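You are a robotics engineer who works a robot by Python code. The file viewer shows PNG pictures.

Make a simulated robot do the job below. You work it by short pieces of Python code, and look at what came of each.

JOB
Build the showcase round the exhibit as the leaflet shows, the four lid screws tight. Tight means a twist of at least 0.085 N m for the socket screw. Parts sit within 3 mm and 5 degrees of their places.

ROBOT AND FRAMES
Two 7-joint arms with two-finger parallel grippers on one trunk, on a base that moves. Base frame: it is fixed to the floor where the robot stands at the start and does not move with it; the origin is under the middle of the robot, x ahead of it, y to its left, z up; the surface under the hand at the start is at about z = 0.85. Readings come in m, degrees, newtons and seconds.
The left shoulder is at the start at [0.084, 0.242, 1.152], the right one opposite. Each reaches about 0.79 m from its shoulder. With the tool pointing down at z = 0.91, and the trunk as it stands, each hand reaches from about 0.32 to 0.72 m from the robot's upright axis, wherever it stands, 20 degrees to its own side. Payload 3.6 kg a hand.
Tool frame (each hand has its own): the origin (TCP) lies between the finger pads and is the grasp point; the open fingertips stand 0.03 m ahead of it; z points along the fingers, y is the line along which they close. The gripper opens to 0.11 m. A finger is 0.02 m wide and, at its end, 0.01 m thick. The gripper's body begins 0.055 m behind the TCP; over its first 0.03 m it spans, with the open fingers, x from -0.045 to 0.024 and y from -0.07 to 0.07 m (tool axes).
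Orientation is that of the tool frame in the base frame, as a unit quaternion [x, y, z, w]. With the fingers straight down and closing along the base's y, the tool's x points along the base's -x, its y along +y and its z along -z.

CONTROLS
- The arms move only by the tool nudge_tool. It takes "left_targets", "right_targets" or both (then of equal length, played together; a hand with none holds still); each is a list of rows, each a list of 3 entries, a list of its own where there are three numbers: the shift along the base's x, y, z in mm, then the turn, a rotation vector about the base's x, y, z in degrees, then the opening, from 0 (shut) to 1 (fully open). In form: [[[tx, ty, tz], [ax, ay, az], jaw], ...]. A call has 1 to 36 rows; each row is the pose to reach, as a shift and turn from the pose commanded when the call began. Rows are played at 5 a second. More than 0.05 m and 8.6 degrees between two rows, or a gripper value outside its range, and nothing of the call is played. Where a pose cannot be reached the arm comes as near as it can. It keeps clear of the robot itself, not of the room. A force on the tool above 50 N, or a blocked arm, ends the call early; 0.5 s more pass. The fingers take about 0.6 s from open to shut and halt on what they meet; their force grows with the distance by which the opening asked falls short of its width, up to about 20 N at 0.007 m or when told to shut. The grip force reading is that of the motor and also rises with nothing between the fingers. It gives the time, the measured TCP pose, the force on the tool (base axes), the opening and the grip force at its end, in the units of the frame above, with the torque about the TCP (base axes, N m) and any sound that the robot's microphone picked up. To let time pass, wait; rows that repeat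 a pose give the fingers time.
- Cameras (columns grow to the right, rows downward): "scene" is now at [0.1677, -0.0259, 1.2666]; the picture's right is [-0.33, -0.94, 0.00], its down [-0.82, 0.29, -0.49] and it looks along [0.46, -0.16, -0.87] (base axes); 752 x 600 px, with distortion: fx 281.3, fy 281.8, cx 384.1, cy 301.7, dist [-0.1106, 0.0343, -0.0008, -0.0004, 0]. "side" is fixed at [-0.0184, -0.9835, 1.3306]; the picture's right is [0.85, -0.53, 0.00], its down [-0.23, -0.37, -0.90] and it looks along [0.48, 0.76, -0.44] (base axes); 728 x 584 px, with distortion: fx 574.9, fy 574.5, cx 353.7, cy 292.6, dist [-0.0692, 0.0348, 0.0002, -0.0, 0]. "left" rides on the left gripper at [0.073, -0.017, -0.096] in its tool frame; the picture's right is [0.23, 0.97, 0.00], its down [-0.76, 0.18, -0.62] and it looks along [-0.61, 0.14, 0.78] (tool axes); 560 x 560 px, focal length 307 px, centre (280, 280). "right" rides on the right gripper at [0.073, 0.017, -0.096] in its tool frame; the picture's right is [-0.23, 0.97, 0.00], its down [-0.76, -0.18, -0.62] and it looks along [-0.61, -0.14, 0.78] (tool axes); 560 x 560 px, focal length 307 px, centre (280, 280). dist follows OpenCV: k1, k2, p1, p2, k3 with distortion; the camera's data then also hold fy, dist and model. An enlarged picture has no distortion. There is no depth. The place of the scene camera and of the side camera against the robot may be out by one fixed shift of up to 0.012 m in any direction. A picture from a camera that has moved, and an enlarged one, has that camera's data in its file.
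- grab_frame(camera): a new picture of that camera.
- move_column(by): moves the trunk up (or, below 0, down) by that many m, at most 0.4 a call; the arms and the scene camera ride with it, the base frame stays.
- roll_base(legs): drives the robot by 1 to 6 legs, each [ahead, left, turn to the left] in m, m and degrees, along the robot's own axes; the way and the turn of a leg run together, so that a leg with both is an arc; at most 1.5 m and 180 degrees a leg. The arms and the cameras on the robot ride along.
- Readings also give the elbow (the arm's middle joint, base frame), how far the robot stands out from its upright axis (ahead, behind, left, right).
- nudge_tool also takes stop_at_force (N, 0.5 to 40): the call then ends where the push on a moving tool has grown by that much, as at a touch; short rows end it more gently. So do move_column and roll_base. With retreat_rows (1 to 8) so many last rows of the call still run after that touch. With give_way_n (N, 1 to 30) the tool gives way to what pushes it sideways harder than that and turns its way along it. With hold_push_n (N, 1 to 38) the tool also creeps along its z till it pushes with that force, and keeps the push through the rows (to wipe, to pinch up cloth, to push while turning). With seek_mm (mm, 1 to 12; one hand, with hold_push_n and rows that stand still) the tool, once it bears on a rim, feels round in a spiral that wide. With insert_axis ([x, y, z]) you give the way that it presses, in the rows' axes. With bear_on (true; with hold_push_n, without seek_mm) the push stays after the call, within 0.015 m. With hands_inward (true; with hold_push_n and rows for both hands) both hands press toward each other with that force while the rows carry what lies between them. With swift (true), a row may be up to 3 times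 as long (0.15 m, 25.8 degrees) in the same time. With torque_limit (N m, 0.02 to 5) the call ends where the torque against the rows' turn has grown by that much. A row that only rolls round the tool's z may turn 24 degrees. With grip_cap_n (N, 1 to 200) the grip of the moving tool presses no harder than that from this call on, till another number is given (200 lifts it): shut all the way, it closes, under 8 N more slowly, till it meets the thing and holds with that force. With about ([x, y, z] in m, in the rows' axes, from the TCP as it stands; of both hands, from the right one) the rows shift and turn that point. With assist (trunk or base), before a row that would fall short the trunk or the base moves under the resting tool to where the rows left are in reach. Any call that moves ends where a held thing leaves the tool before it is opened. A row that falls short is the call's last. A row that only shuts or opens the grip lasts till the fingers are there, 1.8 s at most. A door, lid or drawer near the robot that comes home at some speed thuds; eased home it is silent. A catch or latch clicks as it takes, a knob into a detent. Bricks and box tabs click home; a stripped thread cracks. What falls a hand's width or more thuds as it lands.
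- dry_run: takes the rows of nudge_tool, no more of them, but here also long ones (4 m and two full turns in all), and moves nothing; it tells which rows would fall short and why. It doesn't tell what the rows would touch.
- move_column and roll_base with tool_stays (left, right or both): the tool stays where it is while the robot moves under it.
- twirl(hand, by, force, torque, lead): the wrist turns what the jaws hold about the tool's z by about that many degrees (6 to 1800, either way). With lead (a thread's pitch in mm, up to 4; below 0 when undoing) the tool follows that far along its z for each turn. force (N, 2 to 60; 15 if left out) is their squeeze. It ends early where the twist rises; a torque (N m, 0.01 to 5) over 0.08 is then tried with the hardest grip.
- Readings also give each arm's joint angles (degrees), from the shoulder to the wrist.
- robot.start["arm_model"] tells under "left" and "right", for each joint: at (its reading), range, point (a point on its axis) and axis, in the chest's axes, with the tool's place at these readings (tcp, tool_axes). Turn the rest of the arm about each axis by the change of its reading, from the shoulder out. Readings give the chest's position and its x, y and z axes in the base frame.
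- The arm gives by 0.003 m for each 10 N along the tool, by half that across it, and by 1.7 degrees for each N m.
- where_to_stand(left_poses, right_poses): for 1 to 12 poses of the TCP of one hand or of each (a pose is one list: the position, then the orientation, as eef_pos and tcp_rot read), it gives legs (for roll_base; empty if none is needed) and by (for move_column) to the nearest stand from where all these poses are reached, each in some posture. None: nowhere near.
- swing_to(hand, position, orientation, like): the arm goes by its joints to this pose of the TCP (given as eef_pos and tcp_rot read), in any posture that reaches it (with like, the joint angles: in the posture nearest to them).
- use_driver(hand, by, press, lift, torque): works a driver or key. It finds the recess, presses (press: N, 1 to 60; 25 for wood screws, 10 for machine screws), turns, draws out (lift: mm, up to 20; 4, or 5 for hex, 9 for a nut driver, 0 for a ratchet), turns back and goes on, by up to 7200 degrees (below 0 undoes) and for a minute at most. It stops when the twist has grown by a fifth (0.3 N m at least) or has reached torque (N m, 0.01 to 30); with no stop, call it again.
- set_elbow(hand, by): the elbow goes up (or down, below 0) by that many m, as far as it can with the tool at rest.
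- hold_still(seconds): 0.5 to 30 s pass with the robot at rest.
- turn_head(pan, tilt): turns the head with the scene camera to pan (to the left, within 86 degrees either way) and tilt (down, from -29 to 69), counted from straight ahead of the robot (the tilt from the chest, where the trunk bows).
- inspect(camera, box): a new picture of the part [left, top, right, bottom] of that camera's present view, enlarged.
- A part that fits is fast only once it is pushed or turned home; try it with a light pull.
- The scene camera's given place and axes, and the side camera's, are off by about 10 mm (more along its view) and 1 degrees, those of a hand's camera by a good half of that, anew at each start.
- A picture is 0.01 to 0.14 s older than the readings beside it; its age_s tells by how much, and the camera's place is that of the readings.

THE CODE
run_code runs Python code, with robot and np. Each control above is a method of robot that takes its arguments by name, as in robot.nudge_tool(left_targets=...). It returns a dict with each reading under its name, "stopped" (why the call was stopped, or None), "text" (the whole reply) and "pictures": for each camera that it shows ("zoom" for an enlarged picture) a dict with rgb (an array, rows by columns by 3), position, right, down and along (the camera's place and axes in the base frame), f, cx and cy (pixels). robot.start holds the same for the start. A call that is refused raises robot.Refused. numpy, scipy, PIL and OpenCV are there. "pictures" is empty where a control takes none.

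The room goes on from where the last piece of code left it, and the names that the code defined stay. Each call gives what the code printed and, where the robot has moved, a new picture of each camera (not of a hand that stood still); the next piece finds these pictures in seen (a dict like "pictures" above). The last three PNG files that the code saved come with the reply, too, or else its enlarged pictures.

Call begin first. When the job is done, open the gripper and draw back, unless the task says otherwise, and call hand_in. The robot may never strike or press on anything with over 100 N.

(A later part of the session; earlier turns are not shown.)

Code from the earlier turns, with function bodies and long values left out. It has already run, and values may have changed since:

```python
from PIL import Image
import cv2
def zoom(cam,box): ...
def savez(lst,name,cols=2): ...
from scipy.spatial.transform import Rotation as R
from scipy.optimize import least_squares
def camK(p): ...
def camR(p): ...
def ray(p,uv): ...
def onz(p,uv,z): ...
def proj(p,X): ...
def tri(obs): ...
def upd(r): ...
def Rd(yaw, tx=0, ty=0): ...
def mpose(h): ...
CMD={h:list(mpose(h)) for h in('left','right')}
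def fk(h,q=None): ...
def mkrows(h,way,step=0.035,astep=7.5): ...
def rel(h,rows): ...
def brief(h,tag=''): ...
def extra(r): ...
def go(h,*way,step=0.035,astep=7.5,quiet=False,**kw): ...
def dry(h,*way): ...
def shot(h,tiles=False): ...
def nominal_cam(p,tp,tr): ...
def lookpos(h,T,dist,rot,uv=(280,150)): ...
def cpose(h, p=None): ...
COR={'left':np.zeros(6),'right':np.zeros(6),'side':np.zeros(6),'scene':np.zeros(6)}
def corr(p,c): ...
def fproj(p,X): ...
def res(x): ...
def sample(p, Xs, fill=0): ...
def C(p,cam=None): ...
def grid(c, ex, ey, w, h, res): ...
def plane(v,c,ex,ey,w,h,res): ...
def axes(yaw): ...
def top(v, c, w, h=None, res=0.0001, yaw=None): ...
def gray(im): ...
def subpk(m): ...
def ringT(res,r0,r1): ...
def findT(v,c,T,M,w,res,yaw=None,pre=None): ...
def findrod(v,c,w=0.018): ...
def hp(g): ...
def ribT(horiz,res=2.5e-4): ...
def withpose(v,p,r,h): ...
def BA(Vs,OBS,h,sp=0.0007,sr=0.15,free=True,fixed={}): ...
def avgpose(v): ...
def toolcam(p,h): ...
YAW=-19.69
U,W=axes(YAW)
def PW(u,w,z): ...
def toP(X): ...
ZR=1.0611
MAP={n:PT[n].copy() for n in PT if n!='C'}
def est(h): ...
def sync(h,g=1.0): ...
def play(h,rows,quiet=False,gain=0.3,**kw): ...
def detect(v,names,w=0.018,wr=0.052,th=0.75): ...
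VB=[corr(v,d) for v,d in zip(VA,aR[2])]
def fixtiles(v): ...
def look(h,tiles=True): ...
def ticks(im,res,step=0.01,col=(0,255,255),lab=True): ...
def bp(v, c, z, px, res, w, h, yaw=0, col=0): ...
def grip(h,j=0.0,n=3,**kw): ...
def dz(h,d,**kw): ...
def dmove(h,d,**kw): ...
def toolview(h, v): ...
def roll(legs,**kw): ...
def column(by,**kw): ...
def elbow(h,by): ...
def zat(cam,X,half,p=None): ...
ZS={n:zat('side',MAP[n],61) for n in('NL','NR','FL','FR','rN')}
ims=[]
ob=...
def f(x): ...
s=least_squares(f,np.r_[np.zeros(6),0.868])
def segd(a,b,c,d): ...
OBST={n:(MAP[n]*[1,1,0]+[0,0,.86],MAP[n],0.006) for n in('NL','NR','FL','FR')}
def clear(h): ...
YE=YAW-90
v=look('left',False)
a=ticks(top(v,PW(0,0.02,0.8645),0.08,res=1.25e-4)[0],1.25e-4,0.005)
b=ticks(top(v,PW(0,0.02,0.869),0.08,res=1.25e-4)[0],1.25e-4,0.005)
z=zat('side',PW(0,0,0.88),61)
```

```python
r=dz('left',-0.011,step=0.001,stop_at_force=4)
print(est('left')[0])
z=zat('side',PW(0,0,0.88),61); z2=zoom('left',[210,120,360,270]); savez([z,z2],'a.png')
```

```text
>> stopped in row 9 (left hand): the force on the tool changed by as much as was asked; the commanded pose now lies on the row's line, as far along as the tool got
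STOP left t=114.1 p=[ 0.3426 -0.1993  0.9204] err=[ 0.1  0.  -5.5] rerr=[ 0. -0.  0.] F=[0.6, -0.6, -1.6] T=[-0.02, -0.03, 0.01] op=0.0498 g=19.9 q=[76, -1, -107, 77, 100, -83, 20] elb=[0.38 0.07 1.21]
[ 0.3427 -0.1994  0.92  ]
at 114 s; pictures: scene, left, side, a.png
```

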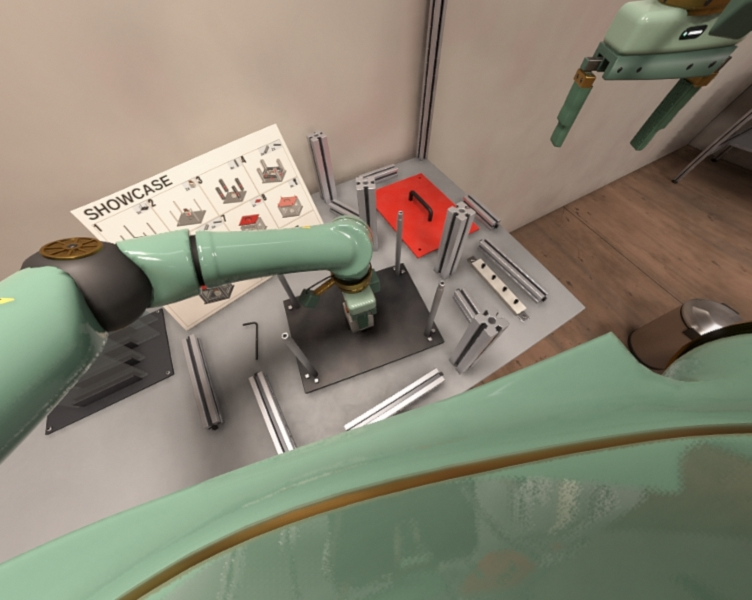

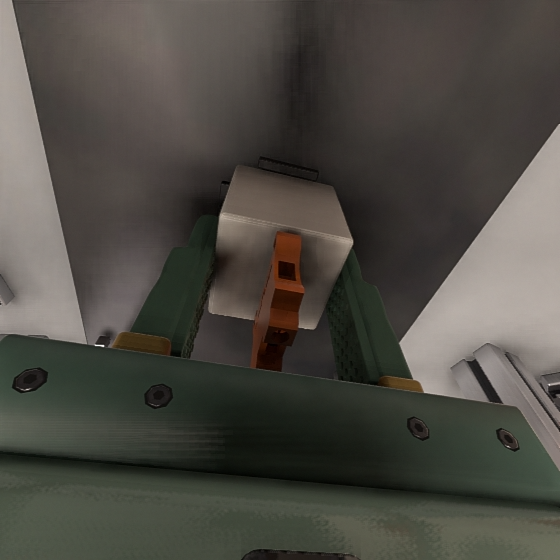

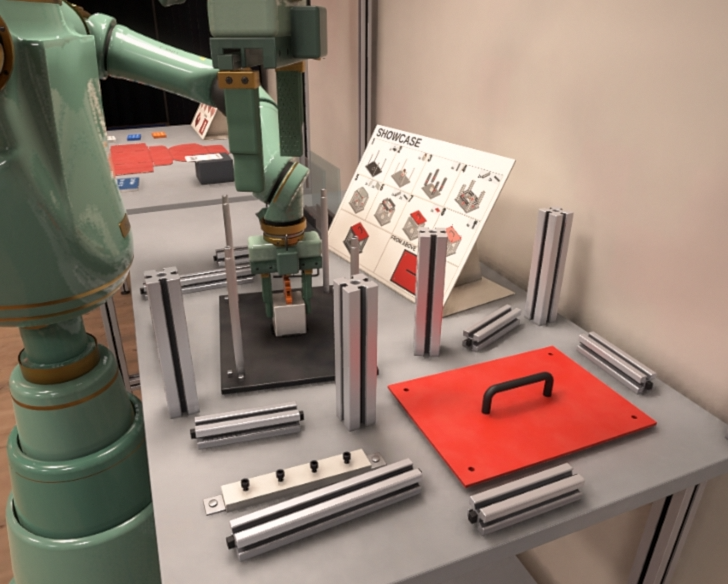

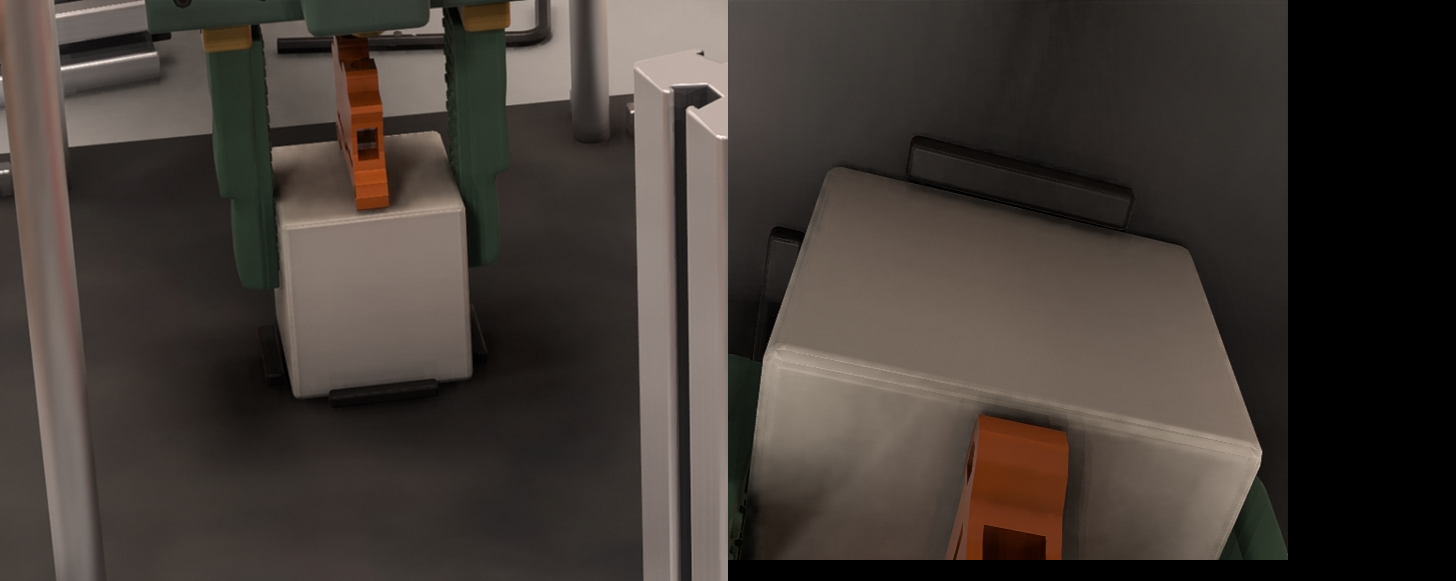

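```python
grip('left',0.68)
go('left',(PW(0,0,1.0),),step=0.015); go('left',(PW(0,0,1.18),),step=0.03)
v=look('left'); 
savez([ticks(top(v,PW(0,0,0.917),0.08,res=1.5e-4)[0],1.5e-4,0.005)],'a.png',1)
go('left',([0.45,0.12,1.25],Rd(-60),1.0))
roll([[-0.13,0,0]])
brief('right')
```

```text
left t=115.0 p=[ 0.3421 -0.199   0.92  ] err=[-0.6  0.4  0. ] rerr=[0.1 0.1 0. ] F=[0.4, 1.2, -0.2] T=[0.01, 0.0, 0.02] op=0.0748 g=0.0 q=[76, -1, -107, 77, 100, -83, 20] elb=[0.38 0.07 1.21]
left t=116.6 p=[ 0.3425 -0.2002  0.9994] err=[-0.4 -0.8 -0.6] rerr=[ 0. -0.  0.] F=[0.4, -0.2, -0.5] T=[0.0, -0.01, 0.0] op=0.0748 g=0.0 q=[85, 1, -104, 86, 109, -90, 26] elb=[0.41 0.08 1.26]
left t=118.5 p=[ 0.3426 -0.1998  1.1793] err=[-0.3 -0.4 -0.7] rerr=[ 0. -0.  0.] F=[0.5, 0.6, 0.2] T=[-0.02, -0.04, -0.01] op=0.0748 g=0.1 q=[107, 3, -95, 90, 136, -103, 31] elb=[0.41 0.08 1.39]
left t=120.9 p=[0.4503 0.1214 1.251 ] err=[0.3 1.4 1. ] rerr=[-0.7 -0.  -0.1] F=[0.3, 0.0, -1.0] T=[0.01, -0.01, 0.01] op=0.1099 g=0.0 q=[130, 61, -110, 119, 149, -114, 54] elb=[0.36 0.4  1.41]
base [-0.1219, 0.0515, -21.9] stopped None chest [-0.1006, 0.0406, 1.3161]
right t=122.7 p=[ 0.0619 -0.485   1.2454] err=[-0.5  1.  -0.6] rerr=[ 0.  0. -0.] F=[0.7, -0.3, -0.3] T=[0.0, -0.01, 0.0] op=0.1099 g=0.0 q=[161, 74, -146, 109, -112, 117, -172] elb=[-0.22 -0.49  1.4 ]
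at 123 s; pictures: scene, right, left, side, a.png
```

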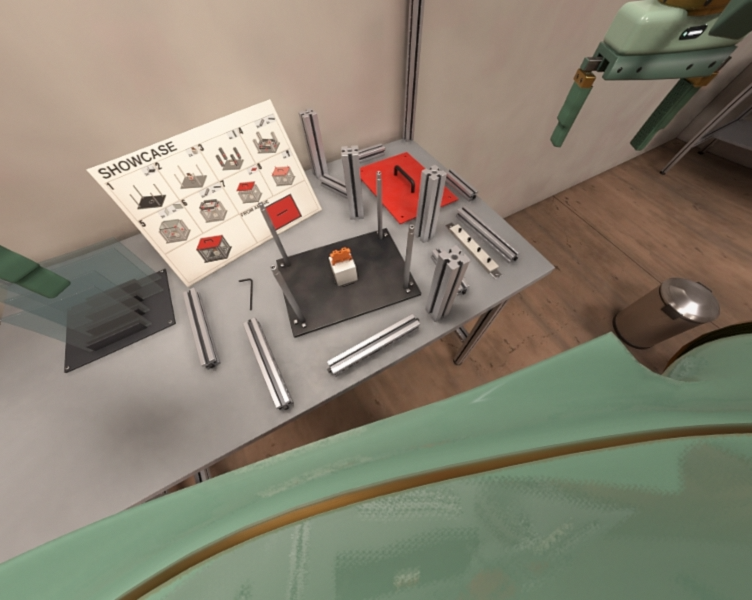

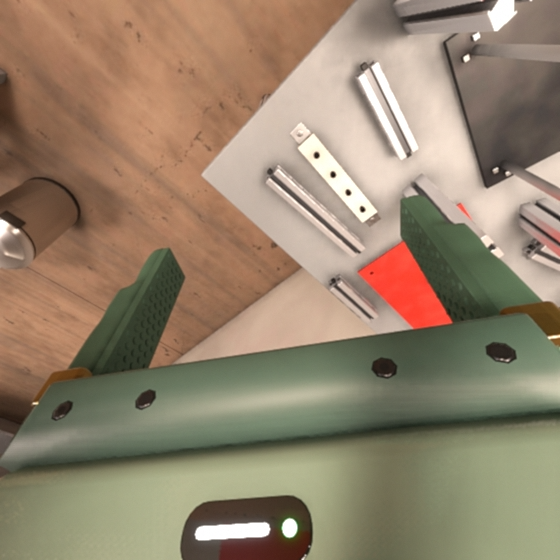

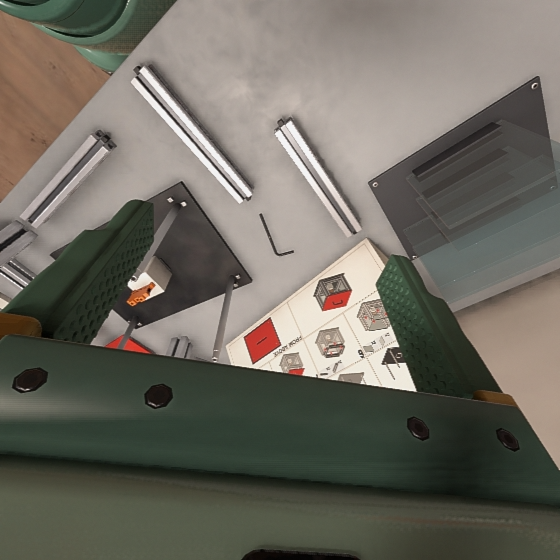

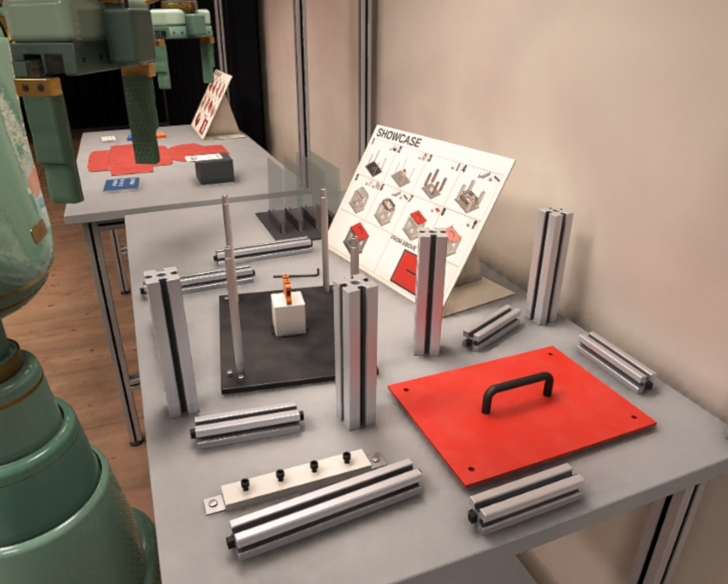

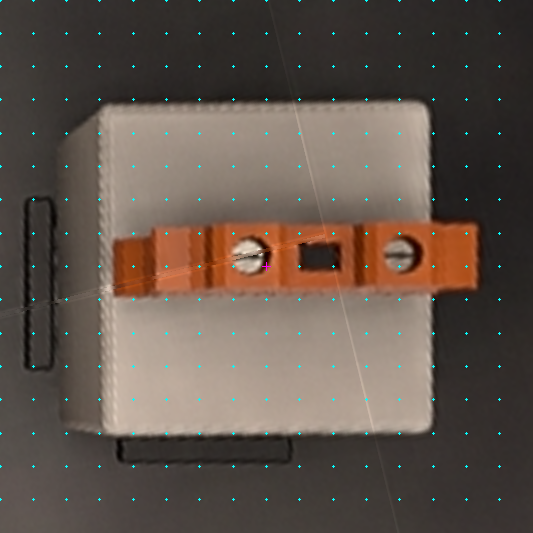

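```python
def profile_pts():
    q=[(19.8,-19.8),(19.8,-5.2),(17.9,-5.2),(17.9,-6.2),(10.4,-3.2),(10.4,3.2),(17.9,6.2),(17.9,5.2),(19.8,5.2),(19.8,19.8)]
    segs=[]
    for k in range(4):
        c,s=np.cos(k*np.pi/2),np.sin(k*np.pi/2); P=np.array(q)@np.array([[c,s],[-s,c]])
        segs+=[(P[i],P[i+1]) for i in range(len(P)-1)]
    a=np.linspace(0,2*np.pi,17); P=6.6*np.c_[np.cos(a),np.sin(a)]; segs+=[(P[i],P[i+1]) for i in range(16)]
    return [(a/1000,b/1000) for a,b in segs]
PROF=profile_pts()
def edgepts(segs,ds=0.0005):
    P=[];N=[]
    for a,b in segs:
        a=np.array(a);b=np.array(b);L=np.linalg.norm(b-a); n=max(1,int(L/ds)); t=(b-a)/L
        for i in range(n): P.append(a+(b-a)*(i+.5)/n); N.append([-t[1],t[0]])
    return np.array(P),np.array(N)
from scipy.ndimage import map_coordinates
from scipy.optimize import minimize
def fit2d(im,res,segs,yaws,rng,sig=2.0,ds=0.0005):
    # im: a top() patch (up = u, left = w). returns du,dw,dyaw,score
    f=cv2.GaussianBlur(np.sqrt(im.astype(np.float32)/255),(0,0),sig)
    gx=cv2.Sobel(f,cv2.CV_32F,1,0,ksize=3); gy=cv2.Sobel(f,cv2.CV_32F,0,1,ksize=3)
    gu,gw=-gy,-gx; H,Wd=im.shape[:2]; P,N=edgepts(segs,ds)
    def score(x,order=1):
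        c,s=np.cos(np.radians(x[2])),np.sin(np.radians(x[2])); M=np.array([[c,s],[-s,c]])
        Q=P@M+np.array(x[:2])/1000; n=N@M; rr=H/2-Q[:,0]/res-.5; cc=Wd/2-Q[:,1]/res-.5
        t=0
        for k in range(3):
            t=t+(map_coordinates(gu[...,k],[rr,cc],order=order)*n[:,0]+map_coordinates(gw[...,k],[rr,cc],order=order)*n[:,1])**2
        return np.mean(t**0.25)
    best=[]
    for y in yaws:
        c,s=np.cos(np.radians(y)),np.sin(np.radians(y)); M=np.array([[c,s],[-s,c]]); Q=P@M; n=N@M
        ru,rw=(rng,rng) if np.isscalar(rng) else rng
        du=np.arange(-ru,ru+1e-9,0.0004); dw=np.arange(-rw,rw+1e-9,0.0004); sub=slice(None,None,max(1,len(P)//150))
        rr=np.clip((H/2-(Q[sub,0][None,None]+du[:,None,None])/res).astype(int),0,H-1); cc=np.clip((Wd/2-(Q[sub,1][None,None]+dw[None,:,None])/res).astype(int),0,Wd-1)
        rr,cc=np.broadcast_arrays(rr,cc)
        t=(((gu[rr,cc]*n[sub,0][:,None]+gw[rr,cc]*n[sub,1][:,None])**2).sum(-1)**0.25).mean(-1)
        i,j=np.unravel_index(t.argmax(),t.shape); best.append((t[i,j],du[i]*1000,dw[j]*1000,y))
    b=max(best); x0=np.array(b[1:])
    s=minimize(lambda x:-score(x),x0,method='Nelder-Mead',options=dict(initial_simplex=x0+np.vstack([np.zeros(3),np.diag([.3,.3,.5])]),xatol=0.01,fatol=1e-5))
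    x=s.x; c,sn=np.cos(np.radians(x[2])),np.sin(np.radians(x[2])); M=np.array([[c,sn],[-sn,c]]); o=im.copy()
    for a,b in segs:
        Q=np.array([a,b])@M+x[:2]/1000; pts=np.c_[Wd/2-Q[:,1]/res-.5,H/2-Q[:,0]/res-.5]
        cv2.polylines(o,[np.round(pts*16).astype(np.int32)],False,(0,255,0),1,cv2.LINE_AA,4)
    return x[0]/1000,x[1]/1000,x[2],-s.fun,o
def findpost(v,c,yaw=0,yaws=range(-45,45,3),rng=0.012,w=0.085):
    im,ok=top(v,c,w,res=2e-4,yaw=yaw); du,dw,dy,s,o=fit2d(im,2e-4,PROF,yaws,rng)
    U_,W_=axes(yaw); return np.array(c)+U_*du+W_*dw,yaw+dy,s,o
o=[]
for i in(13,14,9,6,8):
    X,y,s,im=findpost(VB[i],[0.5064,-0.3617,1.05]); print(X,y,s); o.append(im)
go('right',([0.10,-0.36,1.2],Rd(-70)),([0.11,-0.29,1.17],Rd(-90)))
v=look('right'); X,y,s,im=findpost(v,[0.115,-0.315,1.05],rng=0.02,w=0.1); print(X,y,s); o.append(im)
savez(o,'a.png',3)
```

```text
[ 0.5057 -0.3613  1.05  ] -35.304033884020264 0.5767450143243932
[ 0.5053 -0.3604  1.05  ] -35.16550918339014 0.6396534046938213
[ 0.5054 -0.3608  1.05  ] -35.1645684103008 0.6454267876205105
[ 0.5056 -0.3604  1.05  ] -35.106750017635335 0.6072102655287226
[ 0.5056 -0.3603  1.05  ] -35.13076249760654 0.5721020853944774
right t=124.7 p=[ 0.1107 -0.2888  1.171 ] err=[0.7 1.2 1. ] rerr=[-0.2  0.2  0.1] F=[-0.2, 0.8, -0.2] T=[-0.03, -0.04, -0.01] op=0.1099 g=0.1 q=[121, 56, -112, 131, -107, 98, -71] elb=[-0.1  -0.49  1.4 ]
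[ 0.1276 -0.3024  1.05  ] -9.436385034534261 0.5862545147298461
at 125 s; pictures: scene, right, side, a.png
```

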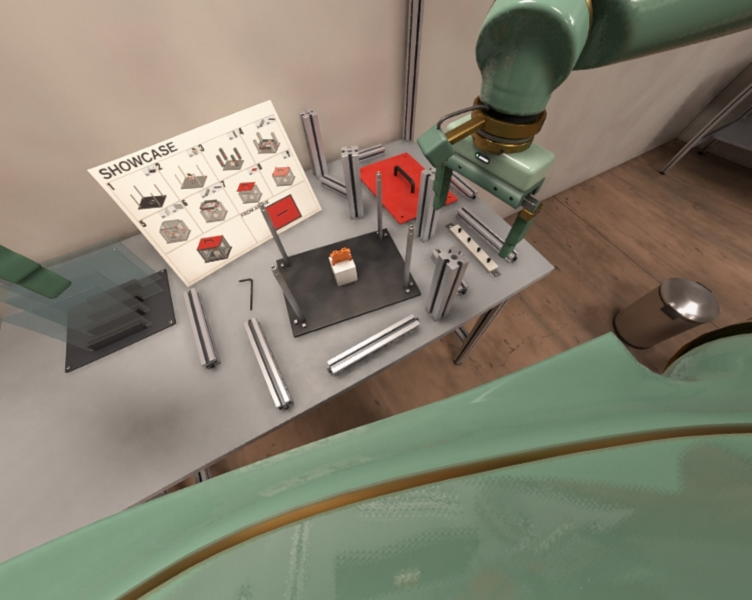

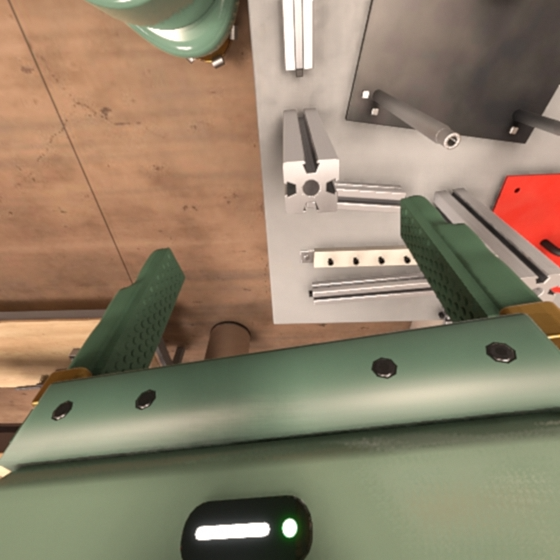

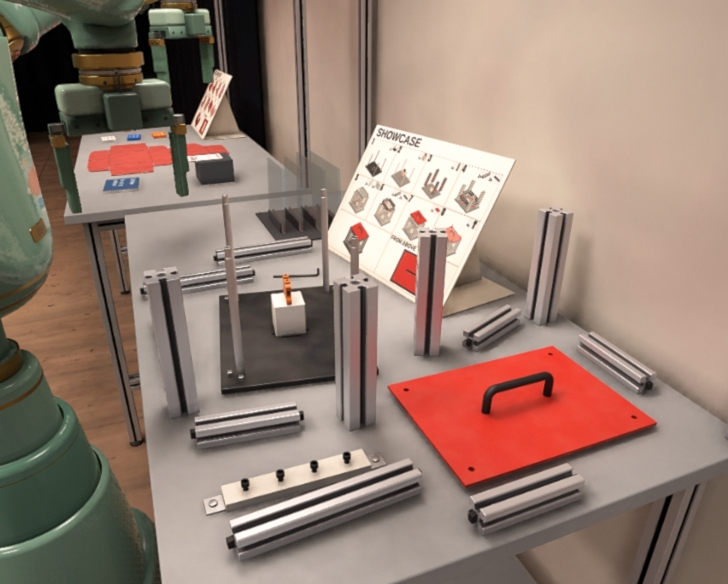

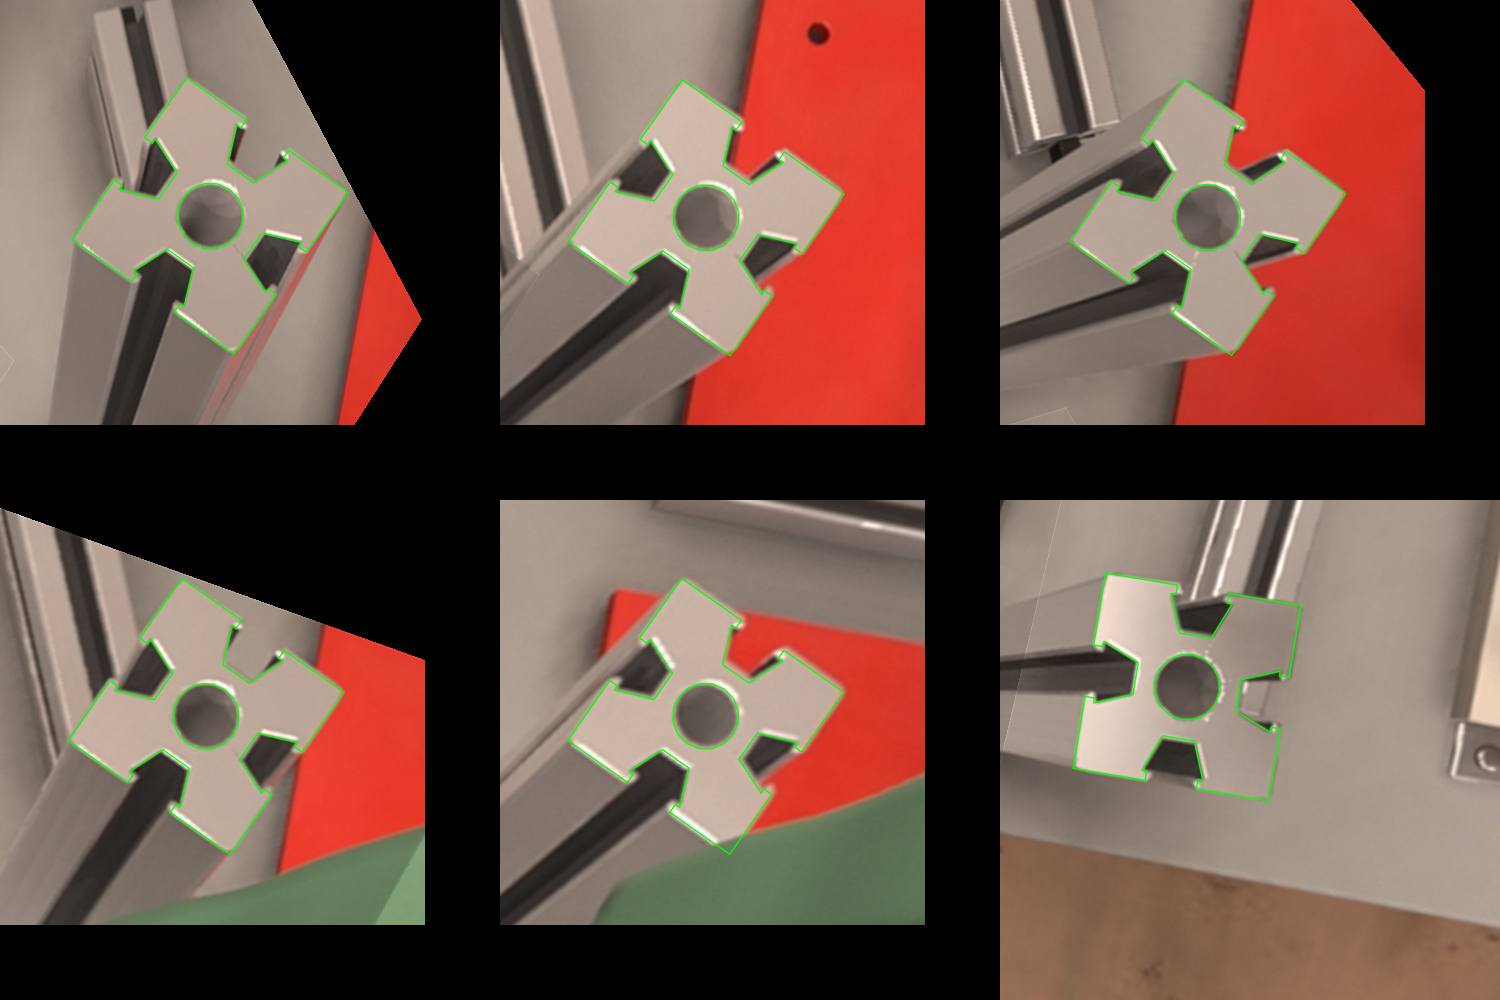

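```python
def near90(y,ref): return y+90*round((ref-y)/90)
def yawof(r):
    x=r.apply([-1,0,0]); return np.degrees(np.arctan2(x[1],x[0]))
def lookat(h,pts,half=70):
    v=look(h,False); v['tiles']=[zat(h,X,half,v) for X in pts]; return v
def inhand_post(h,zt=-0.012):
    v=shot(h); t=toolview(h,v); t['tiles']=[zat(h,[0,0,zt],75,t),zat(h,[0.02,0,zt+0.2],47,t)]
    im,_=plane(t,[0,0,zt],[0,1,0],[-1,0,0],0.06,0.06,1e-4)   # up = tool x, left = -tool y
    du,dw,dy,s,o=fit2d(im,1e-4,PROF,[-2,0,2],0.005,sig=3)
    im2,_=plane(t,[du+0.02,0,zt+0.2],[0,1,0],[-1,0,0],0.06,0.06,1e-4)
    a=0.0192;b=0.0056
    du2,dw2,dy2,s2,o2=fit2d(im2,1e-4,[((0,-a),(0,-b)),((0,b),(0,a)),((0,a+.0006),(-0.001,a+.0008)),((0,-a-.0006),(-0.001,-a-.0008))],[0],0.008,sig=3,ds=0.0002)
    print('in hand: top x,y',round(du*1000,2),round(-dw*1000,2),'turn',round(dy,2),'| bottom x,y',round((du+du2)*1000,2),round(-dw2*1000,2),round(dy2,2))
    return np.array([du,-dw,zt]),np.array([du+du2,-dw2,zt+0.2]),[o,ticks(o2,1e-4,0.005)]
def pick_post(h,X,y,ref):
    ty=near90(y,ref)
    r=go(h,([X[0],X[1],1.11],Rd(ty),0.6),step=0.025)
    if r['bad']: return
    v=lookat(h,[X]); X2,y2,s,im=findpost(v,X,y,[-2,0,2],0.004,0.06); print(X2,y2,s)
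    X=(X+2*X2)/3; ty=near90(y2,ref)
    go(h,([X[0],X[1],1.09],Rd(ty)),step=0.015,quiet=True)
    r=go(h,([X[0],X[1],1.038],),step=0.01,stop_at_force=3)
    if r['bad']: return
    grip(h); p=est(h)[0]; zt=p[2]-1.05; print('top at tool z',zt)
    dz(h,0.012,step=0.004)
    return zt
OBST.update(p2=(np.array([.315,-.45,.85]),np.array([.315,-.45,1.05]),0.028),p3=(np.array([.5055,-.3606,.85]),np.array([.5055,-.3606,1.05]),0.028))
zt=pick_post('right',X,y,-100)
a,b,ims=inhand_post('right',zt); savez(ims,'a.png')
```

```text
right t=125.8 p=[ 0.1258 -0.3024  1.1098] err=[-1.8 -0.  -0.2] rerr=[-0.1  0.2  0.2] F=[-0.8, -0.3, -0.2] T=[0.05, -0.01, -0.02] op=0.0661 g=0.0 q=[112, 55, -115, 127, -114, 91, -60] elb=[-0.08 -0.48  1.37]
[ 0.127  -0.3025  1.05  ] -9.221831981246785 0.6195174278514974
right t=129.7 p=[ 0.126  -0.3018  1.0392] err=[-1.2  0.7  1.2] rerr=[-0.1  0.1 -0. ] F=[-0.1, -0.6, 1.2] T=[-0.01, 0.0, -0.01] op=0.0661 g=0.1 q=[102, 54, -118, 125, -122, 83, -55] elb=[-0.07 -0.49  1.34]
right t=130.7 p=[ 0.1263 -0.302   1.0389] err=[-0.7  0.4  0.7] rerr=[ 0.2 -0.1 -0. ] F=[-0.4, 0.2, 0.1] T=[0.02, -0.01, -0.04] op=0.04 g=20.3 q=[102, 54, -118, 125, -122, 82, -55] elb=[-0.07 -0.49  1.33]
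top at tool z -0.011283734856536887
right t=131.6 p=[ 0.126  -0.3019  1.0509] err=[-1.   0.5  0.7] rerr=[ 0.3 -0.2 -0. ] F=[-0.1, -0.3, -3.2] T=[0.03, 0.0, -0.02] op=0.04 g=20.1 q=[106, 54, -120, 126, -119, 83, -56] elb=[-0.07 -0.49  1.34]
in hand: top x,y -0.62 -0.23 turn -0.17 | bottom x,y -1.5 -0.87 0.23
at 132 s; pictures: scene, right, side, a.png
```

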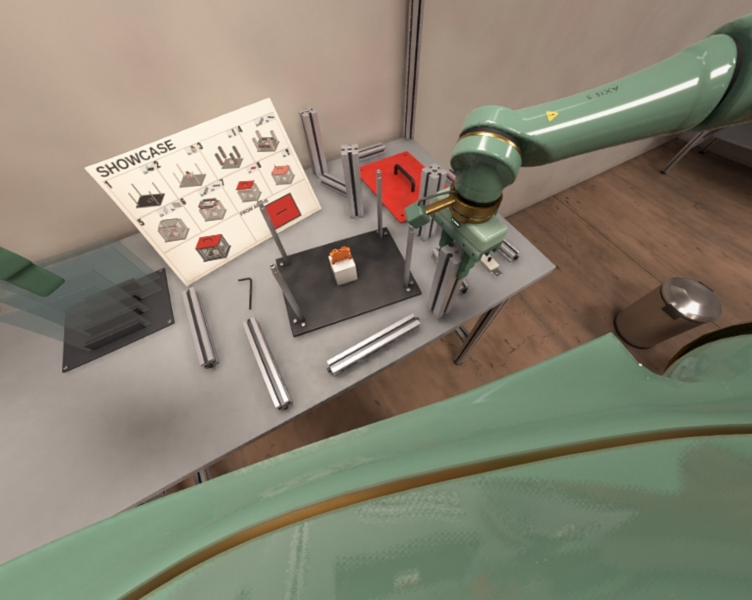

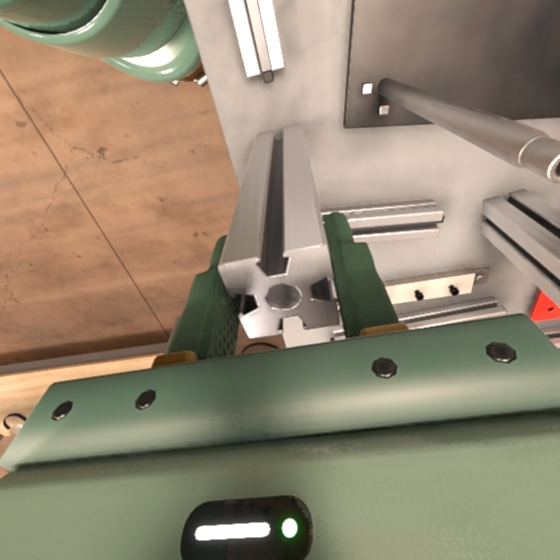

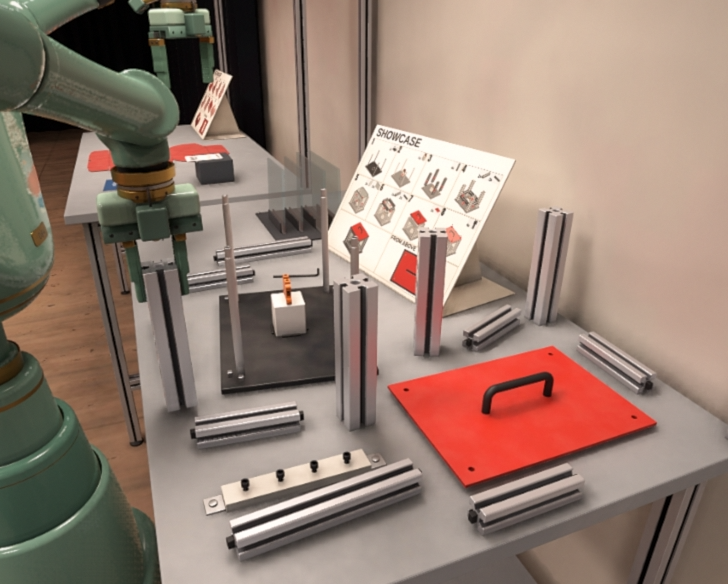

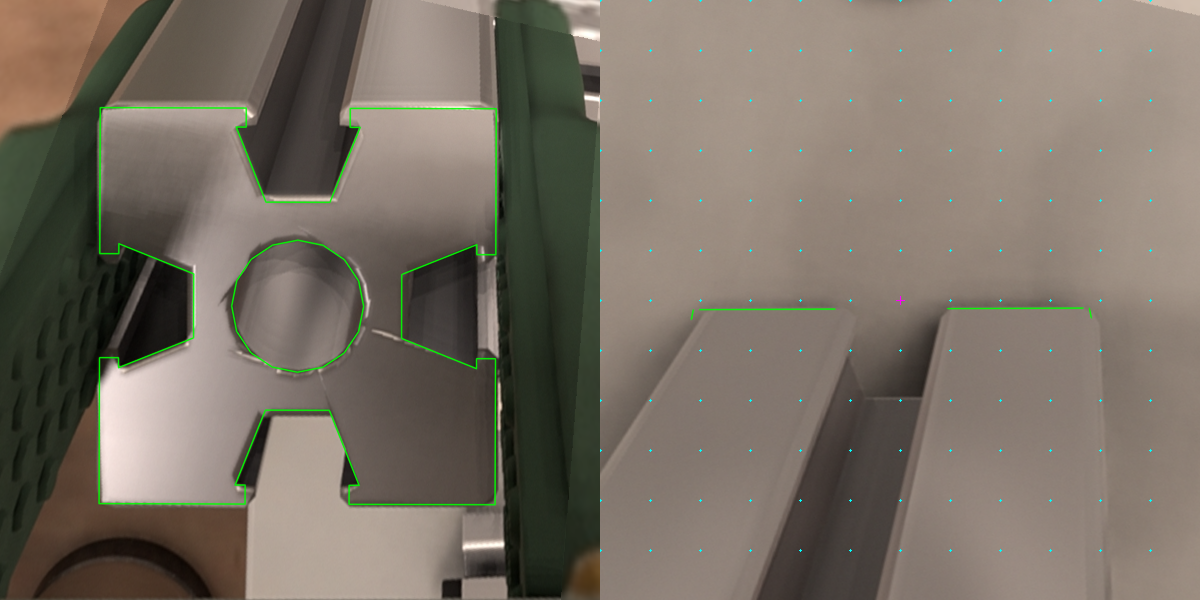

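```python
def objrot(a,b):
    z=(b-a)/np.linalg.norm(b-a); ax=np.cross([0,0,1],z); return R.from_rotvec(ax)
def post_pose(a,b,X,yaw):
    tr=Rd(yaw)*objrot(a,b).inv(); return np.array(X)-tr.apply(b),tr
def drawl(im,p,P,col=(0,255,0),closed=False):
    cv2.polylines(im,[np.round((fproj(p,P)-.5)*16).astype(np.int32)],closed,col,1,cv2.LINE_AA,4)
def circ(X,r): a=np.linspace(0,2*np.pi,33); return np.array(X)+r*np.c_[np.cos(a),np.sin(a),0*a]
def sq(X,hu,hw): return np.array([np.array(X)+U*a*hu+W*b*hw for a,b in[(1,1),(1,-1),(-1,-1),(-1,1)]])
def check_post(n,zb,cams=('side','scene')):
    ims=[]
    for cam in cams:
        X=MAP[n]; z=zat(cam,X+[0,0,0.005],61 if cam=='side' else 62); q=C(z); im=z['rgb'].copy()
        drawl(im,q,circ(X,0.005),(0,255,255)); drawl(im,q,sq([X[0],X[1],zb],.02,.02),closed=True); ims.append(im)
    return ims
b[1]=a[1]; HA,HB=a,b
go('right',(CMD['right'][0]*[1,1,0]+[0,0,1.29],),step=0.025)
p,tr=post_pose(HA,HB,MAP['NL']+[0,0,0.035],YAW-90); go('right',(p,tr),step=0.025)
p,tr=post_pose(HA,HB,MAP['NL']+[0,0,0.012],YAW-90); go('right',(p,tr),step=0.01); go('right',(p,tr))
a2,b2,ims=inhand_post('right',zt)
savez(check_post('NL',ZR+0.012)+ims,'a.png')
```

```text
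right t=134.2 p=[ 0.1262 -0.3034  1.29  ] err=[-0.7 -1.   0. ] rerr=[ 0.2 -0.2  0.1] F=[-0.1, -0.2, -2.3] T=[-0.02, 0.03, 0.02] op=0.04 g=20.6 q=[137, 53, -108, 118, -98, 114, -79] elb=[-0.11 -0.47  1.45]
right t=137.4 p=[ 0.3043 -0.0514  1.2848] err=[-1.1  1.1 -0. ] rerr=[-0.3 -0.1 -0.1] F=[0.0, -0.3, -2.8] T=[0.0, -0.02, 0.01] op=0.04 g=19.8 q=[123, -3, -100, 71, -94, 109, -56] elb=[ 0.1  -0.25  1.46]
right t=138.4 p=[ 0.3067 -0.0512  1.2624] err=[1.3 1.3 0.6] rerr=[-0.3 -0.1 -0.1] F=[0.2, -0.2, -2.6] T=[0.01, -0.01, 0.04] op=0.04 g=20.4 q=[121, -2, -100, 73, -94, 106, -54] elb=[ 0.1  -0.26  1.45]
right t=138.8 p=[ 0.3051 -0.0512  1.2623] err=[-0.3  1.3  0.5] rerr=[-0.3 -0.1 -0.1] F=[0.4, 0.0, -2.7] T=[0.0, 0.0, 0.0] op=0.04 g=19.6 q=[121, -2, -100, 73, -94, 106, -53] elb=[ 0.1  -0.26  1.45]
in hand: top x,y -0.77 -0.22 turn -0.07 | bottom x,y -1.46 0.16 -0.16
at 139 s; pictures: scene, right, side, a.png
```

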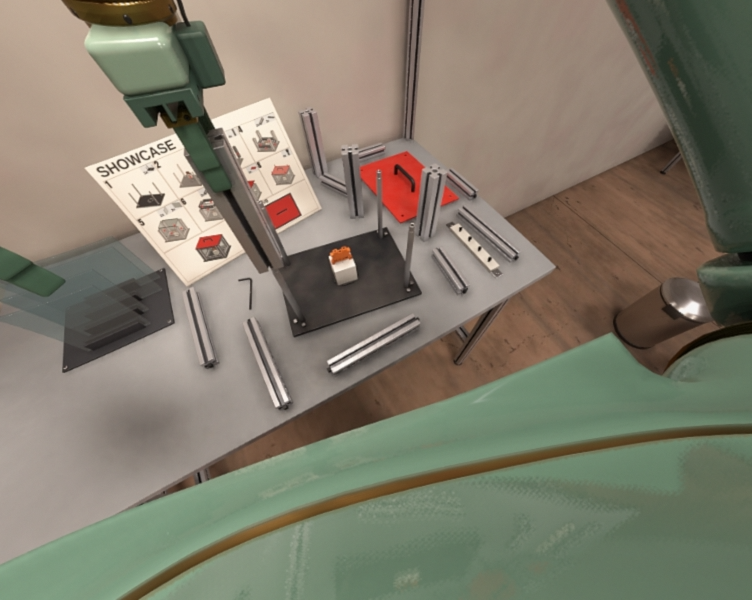

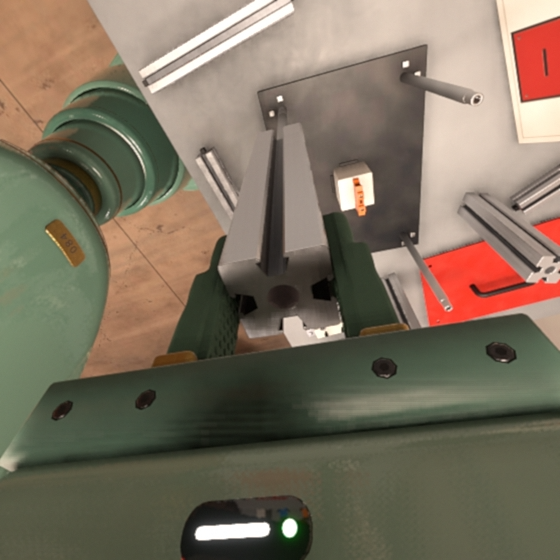

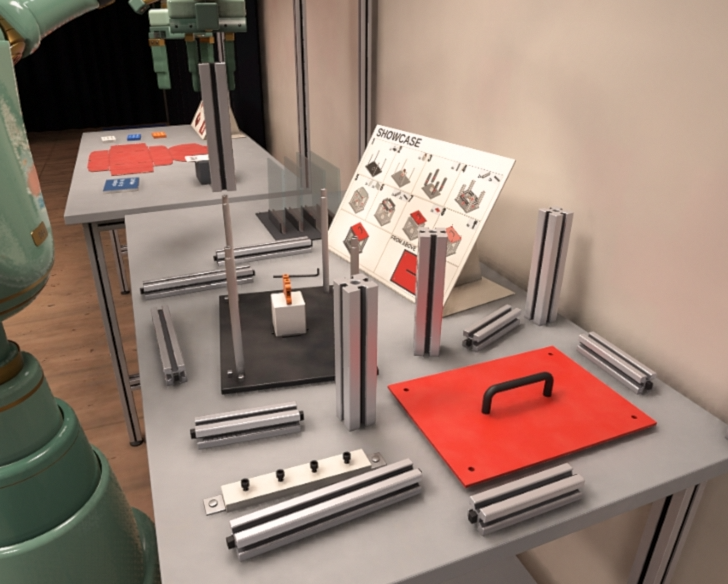

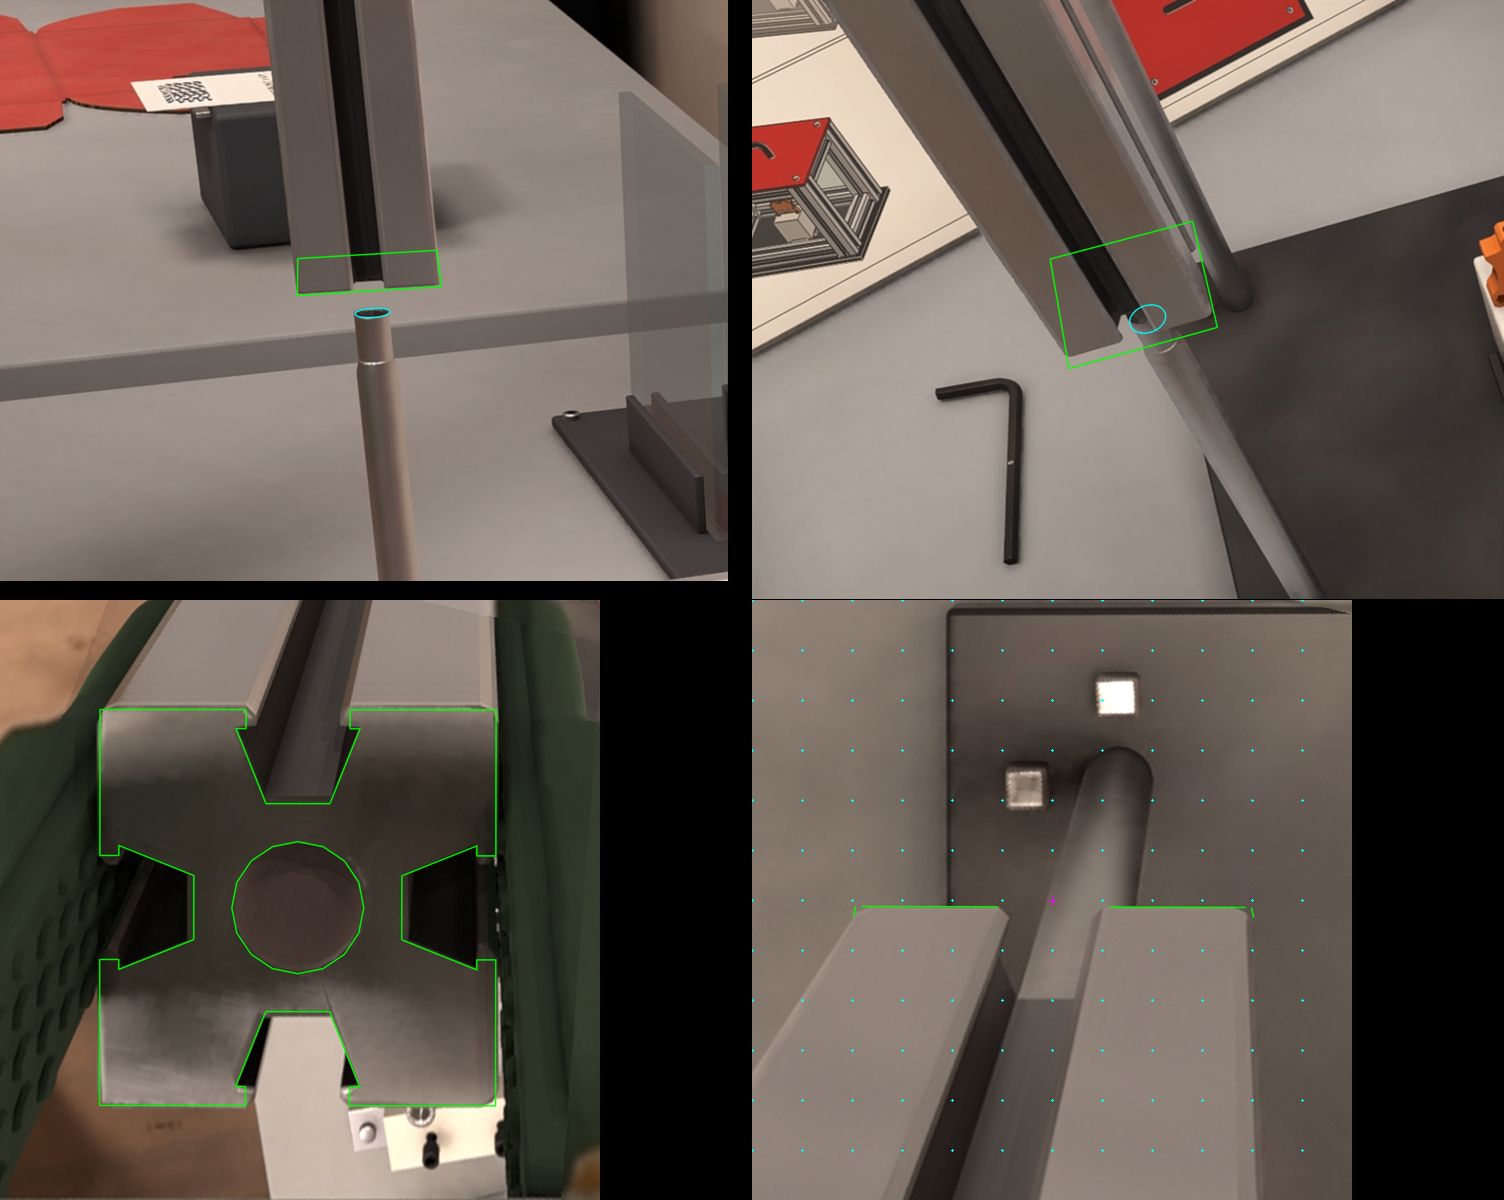

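```python
SGN=dict(NL=(-1,1),NR=(-1,-1),FL=(1,1),FR=(1,-1))
STUD={}
for n,(a_,b_) in SGN.items():
    STUD['s'+n+'u']=PW(a_*0.101,b_*0.125,0.870); STUD['s'+n+'w']=PW(a_*0.085,b_*0.141,0.870)
def rect(hu,hw): P=[(hu,hw),(hu,-hw),(-hu,-hw),(-hu,hw)]; return [(np.array(P[i]),np.array(P[(i+1)%4])) for i in range(4)]
def findstud(v,c):
    n=60; a=(np.arange(n)+.5-n/2)*1.5e-4; T=(np.maximum(np.abs(a)[:,None],np.abs(a)[None])<0.0032).astype(np.float32); T=cv2.GaussianBlur(T,(0,0),1.5)
    return findT(v,c,T,np.ones_like(T),0.018,1.5e-4)
for n in STUD:
    obs=[]
    for v in VB:
        X,s,ok=findstud(v,STUD[n])
        if s>0.8 and ok>.99: obs.append((C(v),fproj(C(v),X)[0]))
    if len(obs)>2: X,e=tri(obs); print(n,((toP(X)-toP(STUD[n]))*1000).round(2),np.max(e),len(e))
def register(h,names,v=None,th=0.7,show=None):
    v=v or look(h,False); obs={}; ims=[]
    for n in names:
        X0=MAP[n] if n in MAP else STUD[n]
        uv=fproj(C(v),X0)[0]
        if not(8<uv[0]<552 and 8<uv[1]<350): continue
        v['tiles']=[zat(h,X0,47,v)]
        X,s,ok=findrod(v,X0,0.016) if n in MAP else findstud(v,X0)
        if s>th and ok>.9: obs[n]=(X0,fproj(C(v),X)[0]); ims.append(top(v,X,0.016)[0])
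    def f(d):
        q=C(corr(v,d)); return np.r_[np.ravel([(fproj(q,X)[0]-uv)/0.12 for X,uv in obs.values()]),d/np.r_[[0.0006]*3,[np.radians(0.09)]*3]]
    s=least_squares(f,np.zeros(6),x_scale=1e-3,loss='soft_l1'); v['tiles']=[]; v2=corr(v,s.x)
    print('reg',list(obs),(s.fun[:-6]*0.12).round(2),'shift',(s.x[:3]*1000).round(1),np.degrees(s.x[3:]).round(2))
    return v2
def tool_of(v): return cpose(v['cam'],v)
v=register('right',['FL','FR','sNLu','sNLw','sFLu','sFLw'])
p,r=tool_of(v); print((toP(p+r.apply(a2))-toP(MAP['NL']))*1000,(toP(p+r.apply(b2))-toP(MAP['NL']))*1000,yawof(r)-YAW+90)
```

```text
sNLu [ 0.32 -0.18 -0.04] 0.4 8
sNLw [-0.09 -0.46 -0.11] 0.2 9
sNRu [0.17 0.17 0.49] 0.4 11
sNRw [-0.29  0.26  0.08] 0.2 7
sFLu [-0.39  0.13 -0.16] 0.3 12
sFLw [-0.19 -0.38  0.83] 0.2 3
sFRu [-0.58 -0.01 -0.61] 0.3 14
sFRw [-0.12  0.   -1.62] 0.3 4
reg ['FL', 'FR', 'sNLu', 'sNLw', 'sFLw'] [-0.06  0.14  0.11 -0.02 -0.1   0.07  0.11 -0.27 -0.   -0.06] shift [-0.   0.7  0.6] [ 0.08  0.04 -0.03]
[ -0.5669   0.3998 212.4877] [ 0.3862  0.0672 12.4887] -0.08822498547770863
at 139 s; pictures: 393_zoom.png, 394_zoom.png, 395_zoom.png
```

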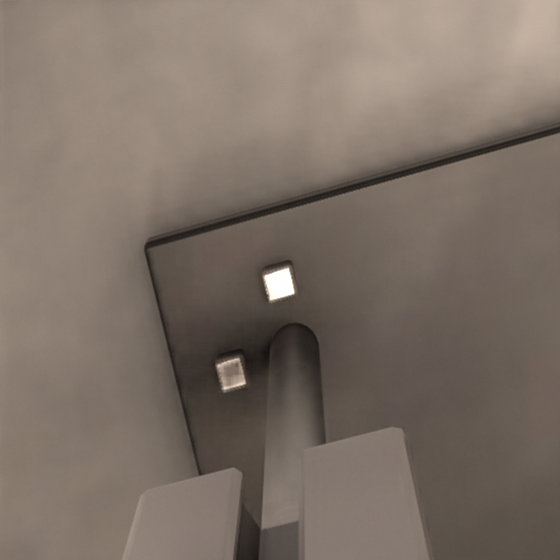

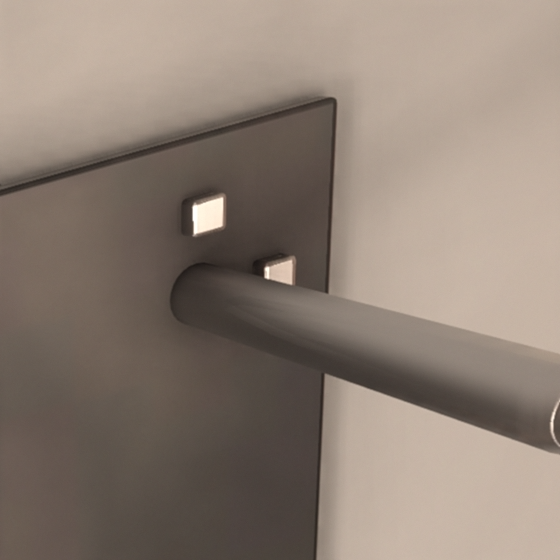

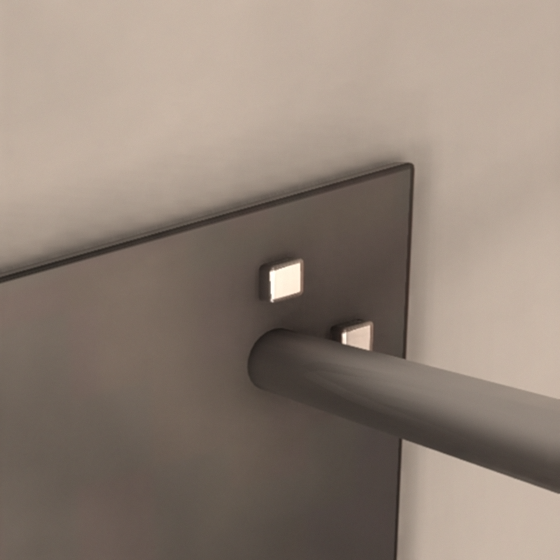

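```python
def nopic(): Image.fromarray(np.zeros((8,8,3),np.uint8)).save('n.png')
ZP=0.862
def slide_post(h,n,b):
    z=lambda: est(h)[0][2]+b[2]*-1
    r=dz(h,-0.028,step=0.002,stop_at_force=3,gain=0)
    if r['bad']: print('bottom z',z()); return False
    r=dz(h,0.875-z(),step=0.01,stop_at_force=6,gain=0)
    print('bottom z',z())
    if r['bad']: return False
    r=dz(h,-0.016,step=0.001,stop_at_force=5,gain=0); print('bottom z',z())
    return abs(z()-ZP)<0.002
ok=slide_post('right','NL',b2); print(ok); clear('right')
savez([zat('side',PW(-0.085,0.125,0.87),61),zat('scene',PW(-0.085,0.125,0.87),62)],'a.png')
```

```text
right t=142.1 p=[ 0.3043 -0.0521  1.2345] err=[-1.1 -0.   0.5] rerr=[-0.2 -0.1 -0.1] F=[0.8, -0.8, -2.9] T=[-0.03, 0.0, 0.04] op=0.04 g=20.2 q=[118, -2, -101, 76, -96, 103, -50] elb=[ 0.11 -0.26  1.43]
right t=149.3 p=[ 0.3045 -0.0525  1.0642] err=[-0.9 -0.4  0.8] rerr=[ 0.1 -0.3 -0.1] F=[-0.1, 0.6, -2.4] T=[-0.01, 0.02, 0.0] op=0.04 g=19.5 q=[100, -2, -109, 80, -105, 85, -37] elb=[ 0.13 -0.27  1.34]
bottom z 0.875513390515041
   >> stopped in row 16 (right hand): the force on the tool changed by as much as was asked; the commanded pose now lies on the row's line, as far along as the tool got
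STOP right t=153.2 p=[ 0.3058 -0.0514  1.0505] err=[  0.4   0.7 -12.9] rerr=[ 0.1 -0.1 -0.1] F=[0.0, -0.6, -1.4] T=[0.01, 0.12, 0.03] op=0.04 g=20.3 q=[98, -3, -110, 79, -105, 84, -37] elb=[ 0.14 -0.27  1.33]
bottom z 0.8615800174673818
True
arm clearance mm {'NL': 74, 'NR': 200, 'FL': 160, 'FR': 276, 'p2': 291, 'p3': 319}
at 153 s; pictures: scene, right, side, a.png
```

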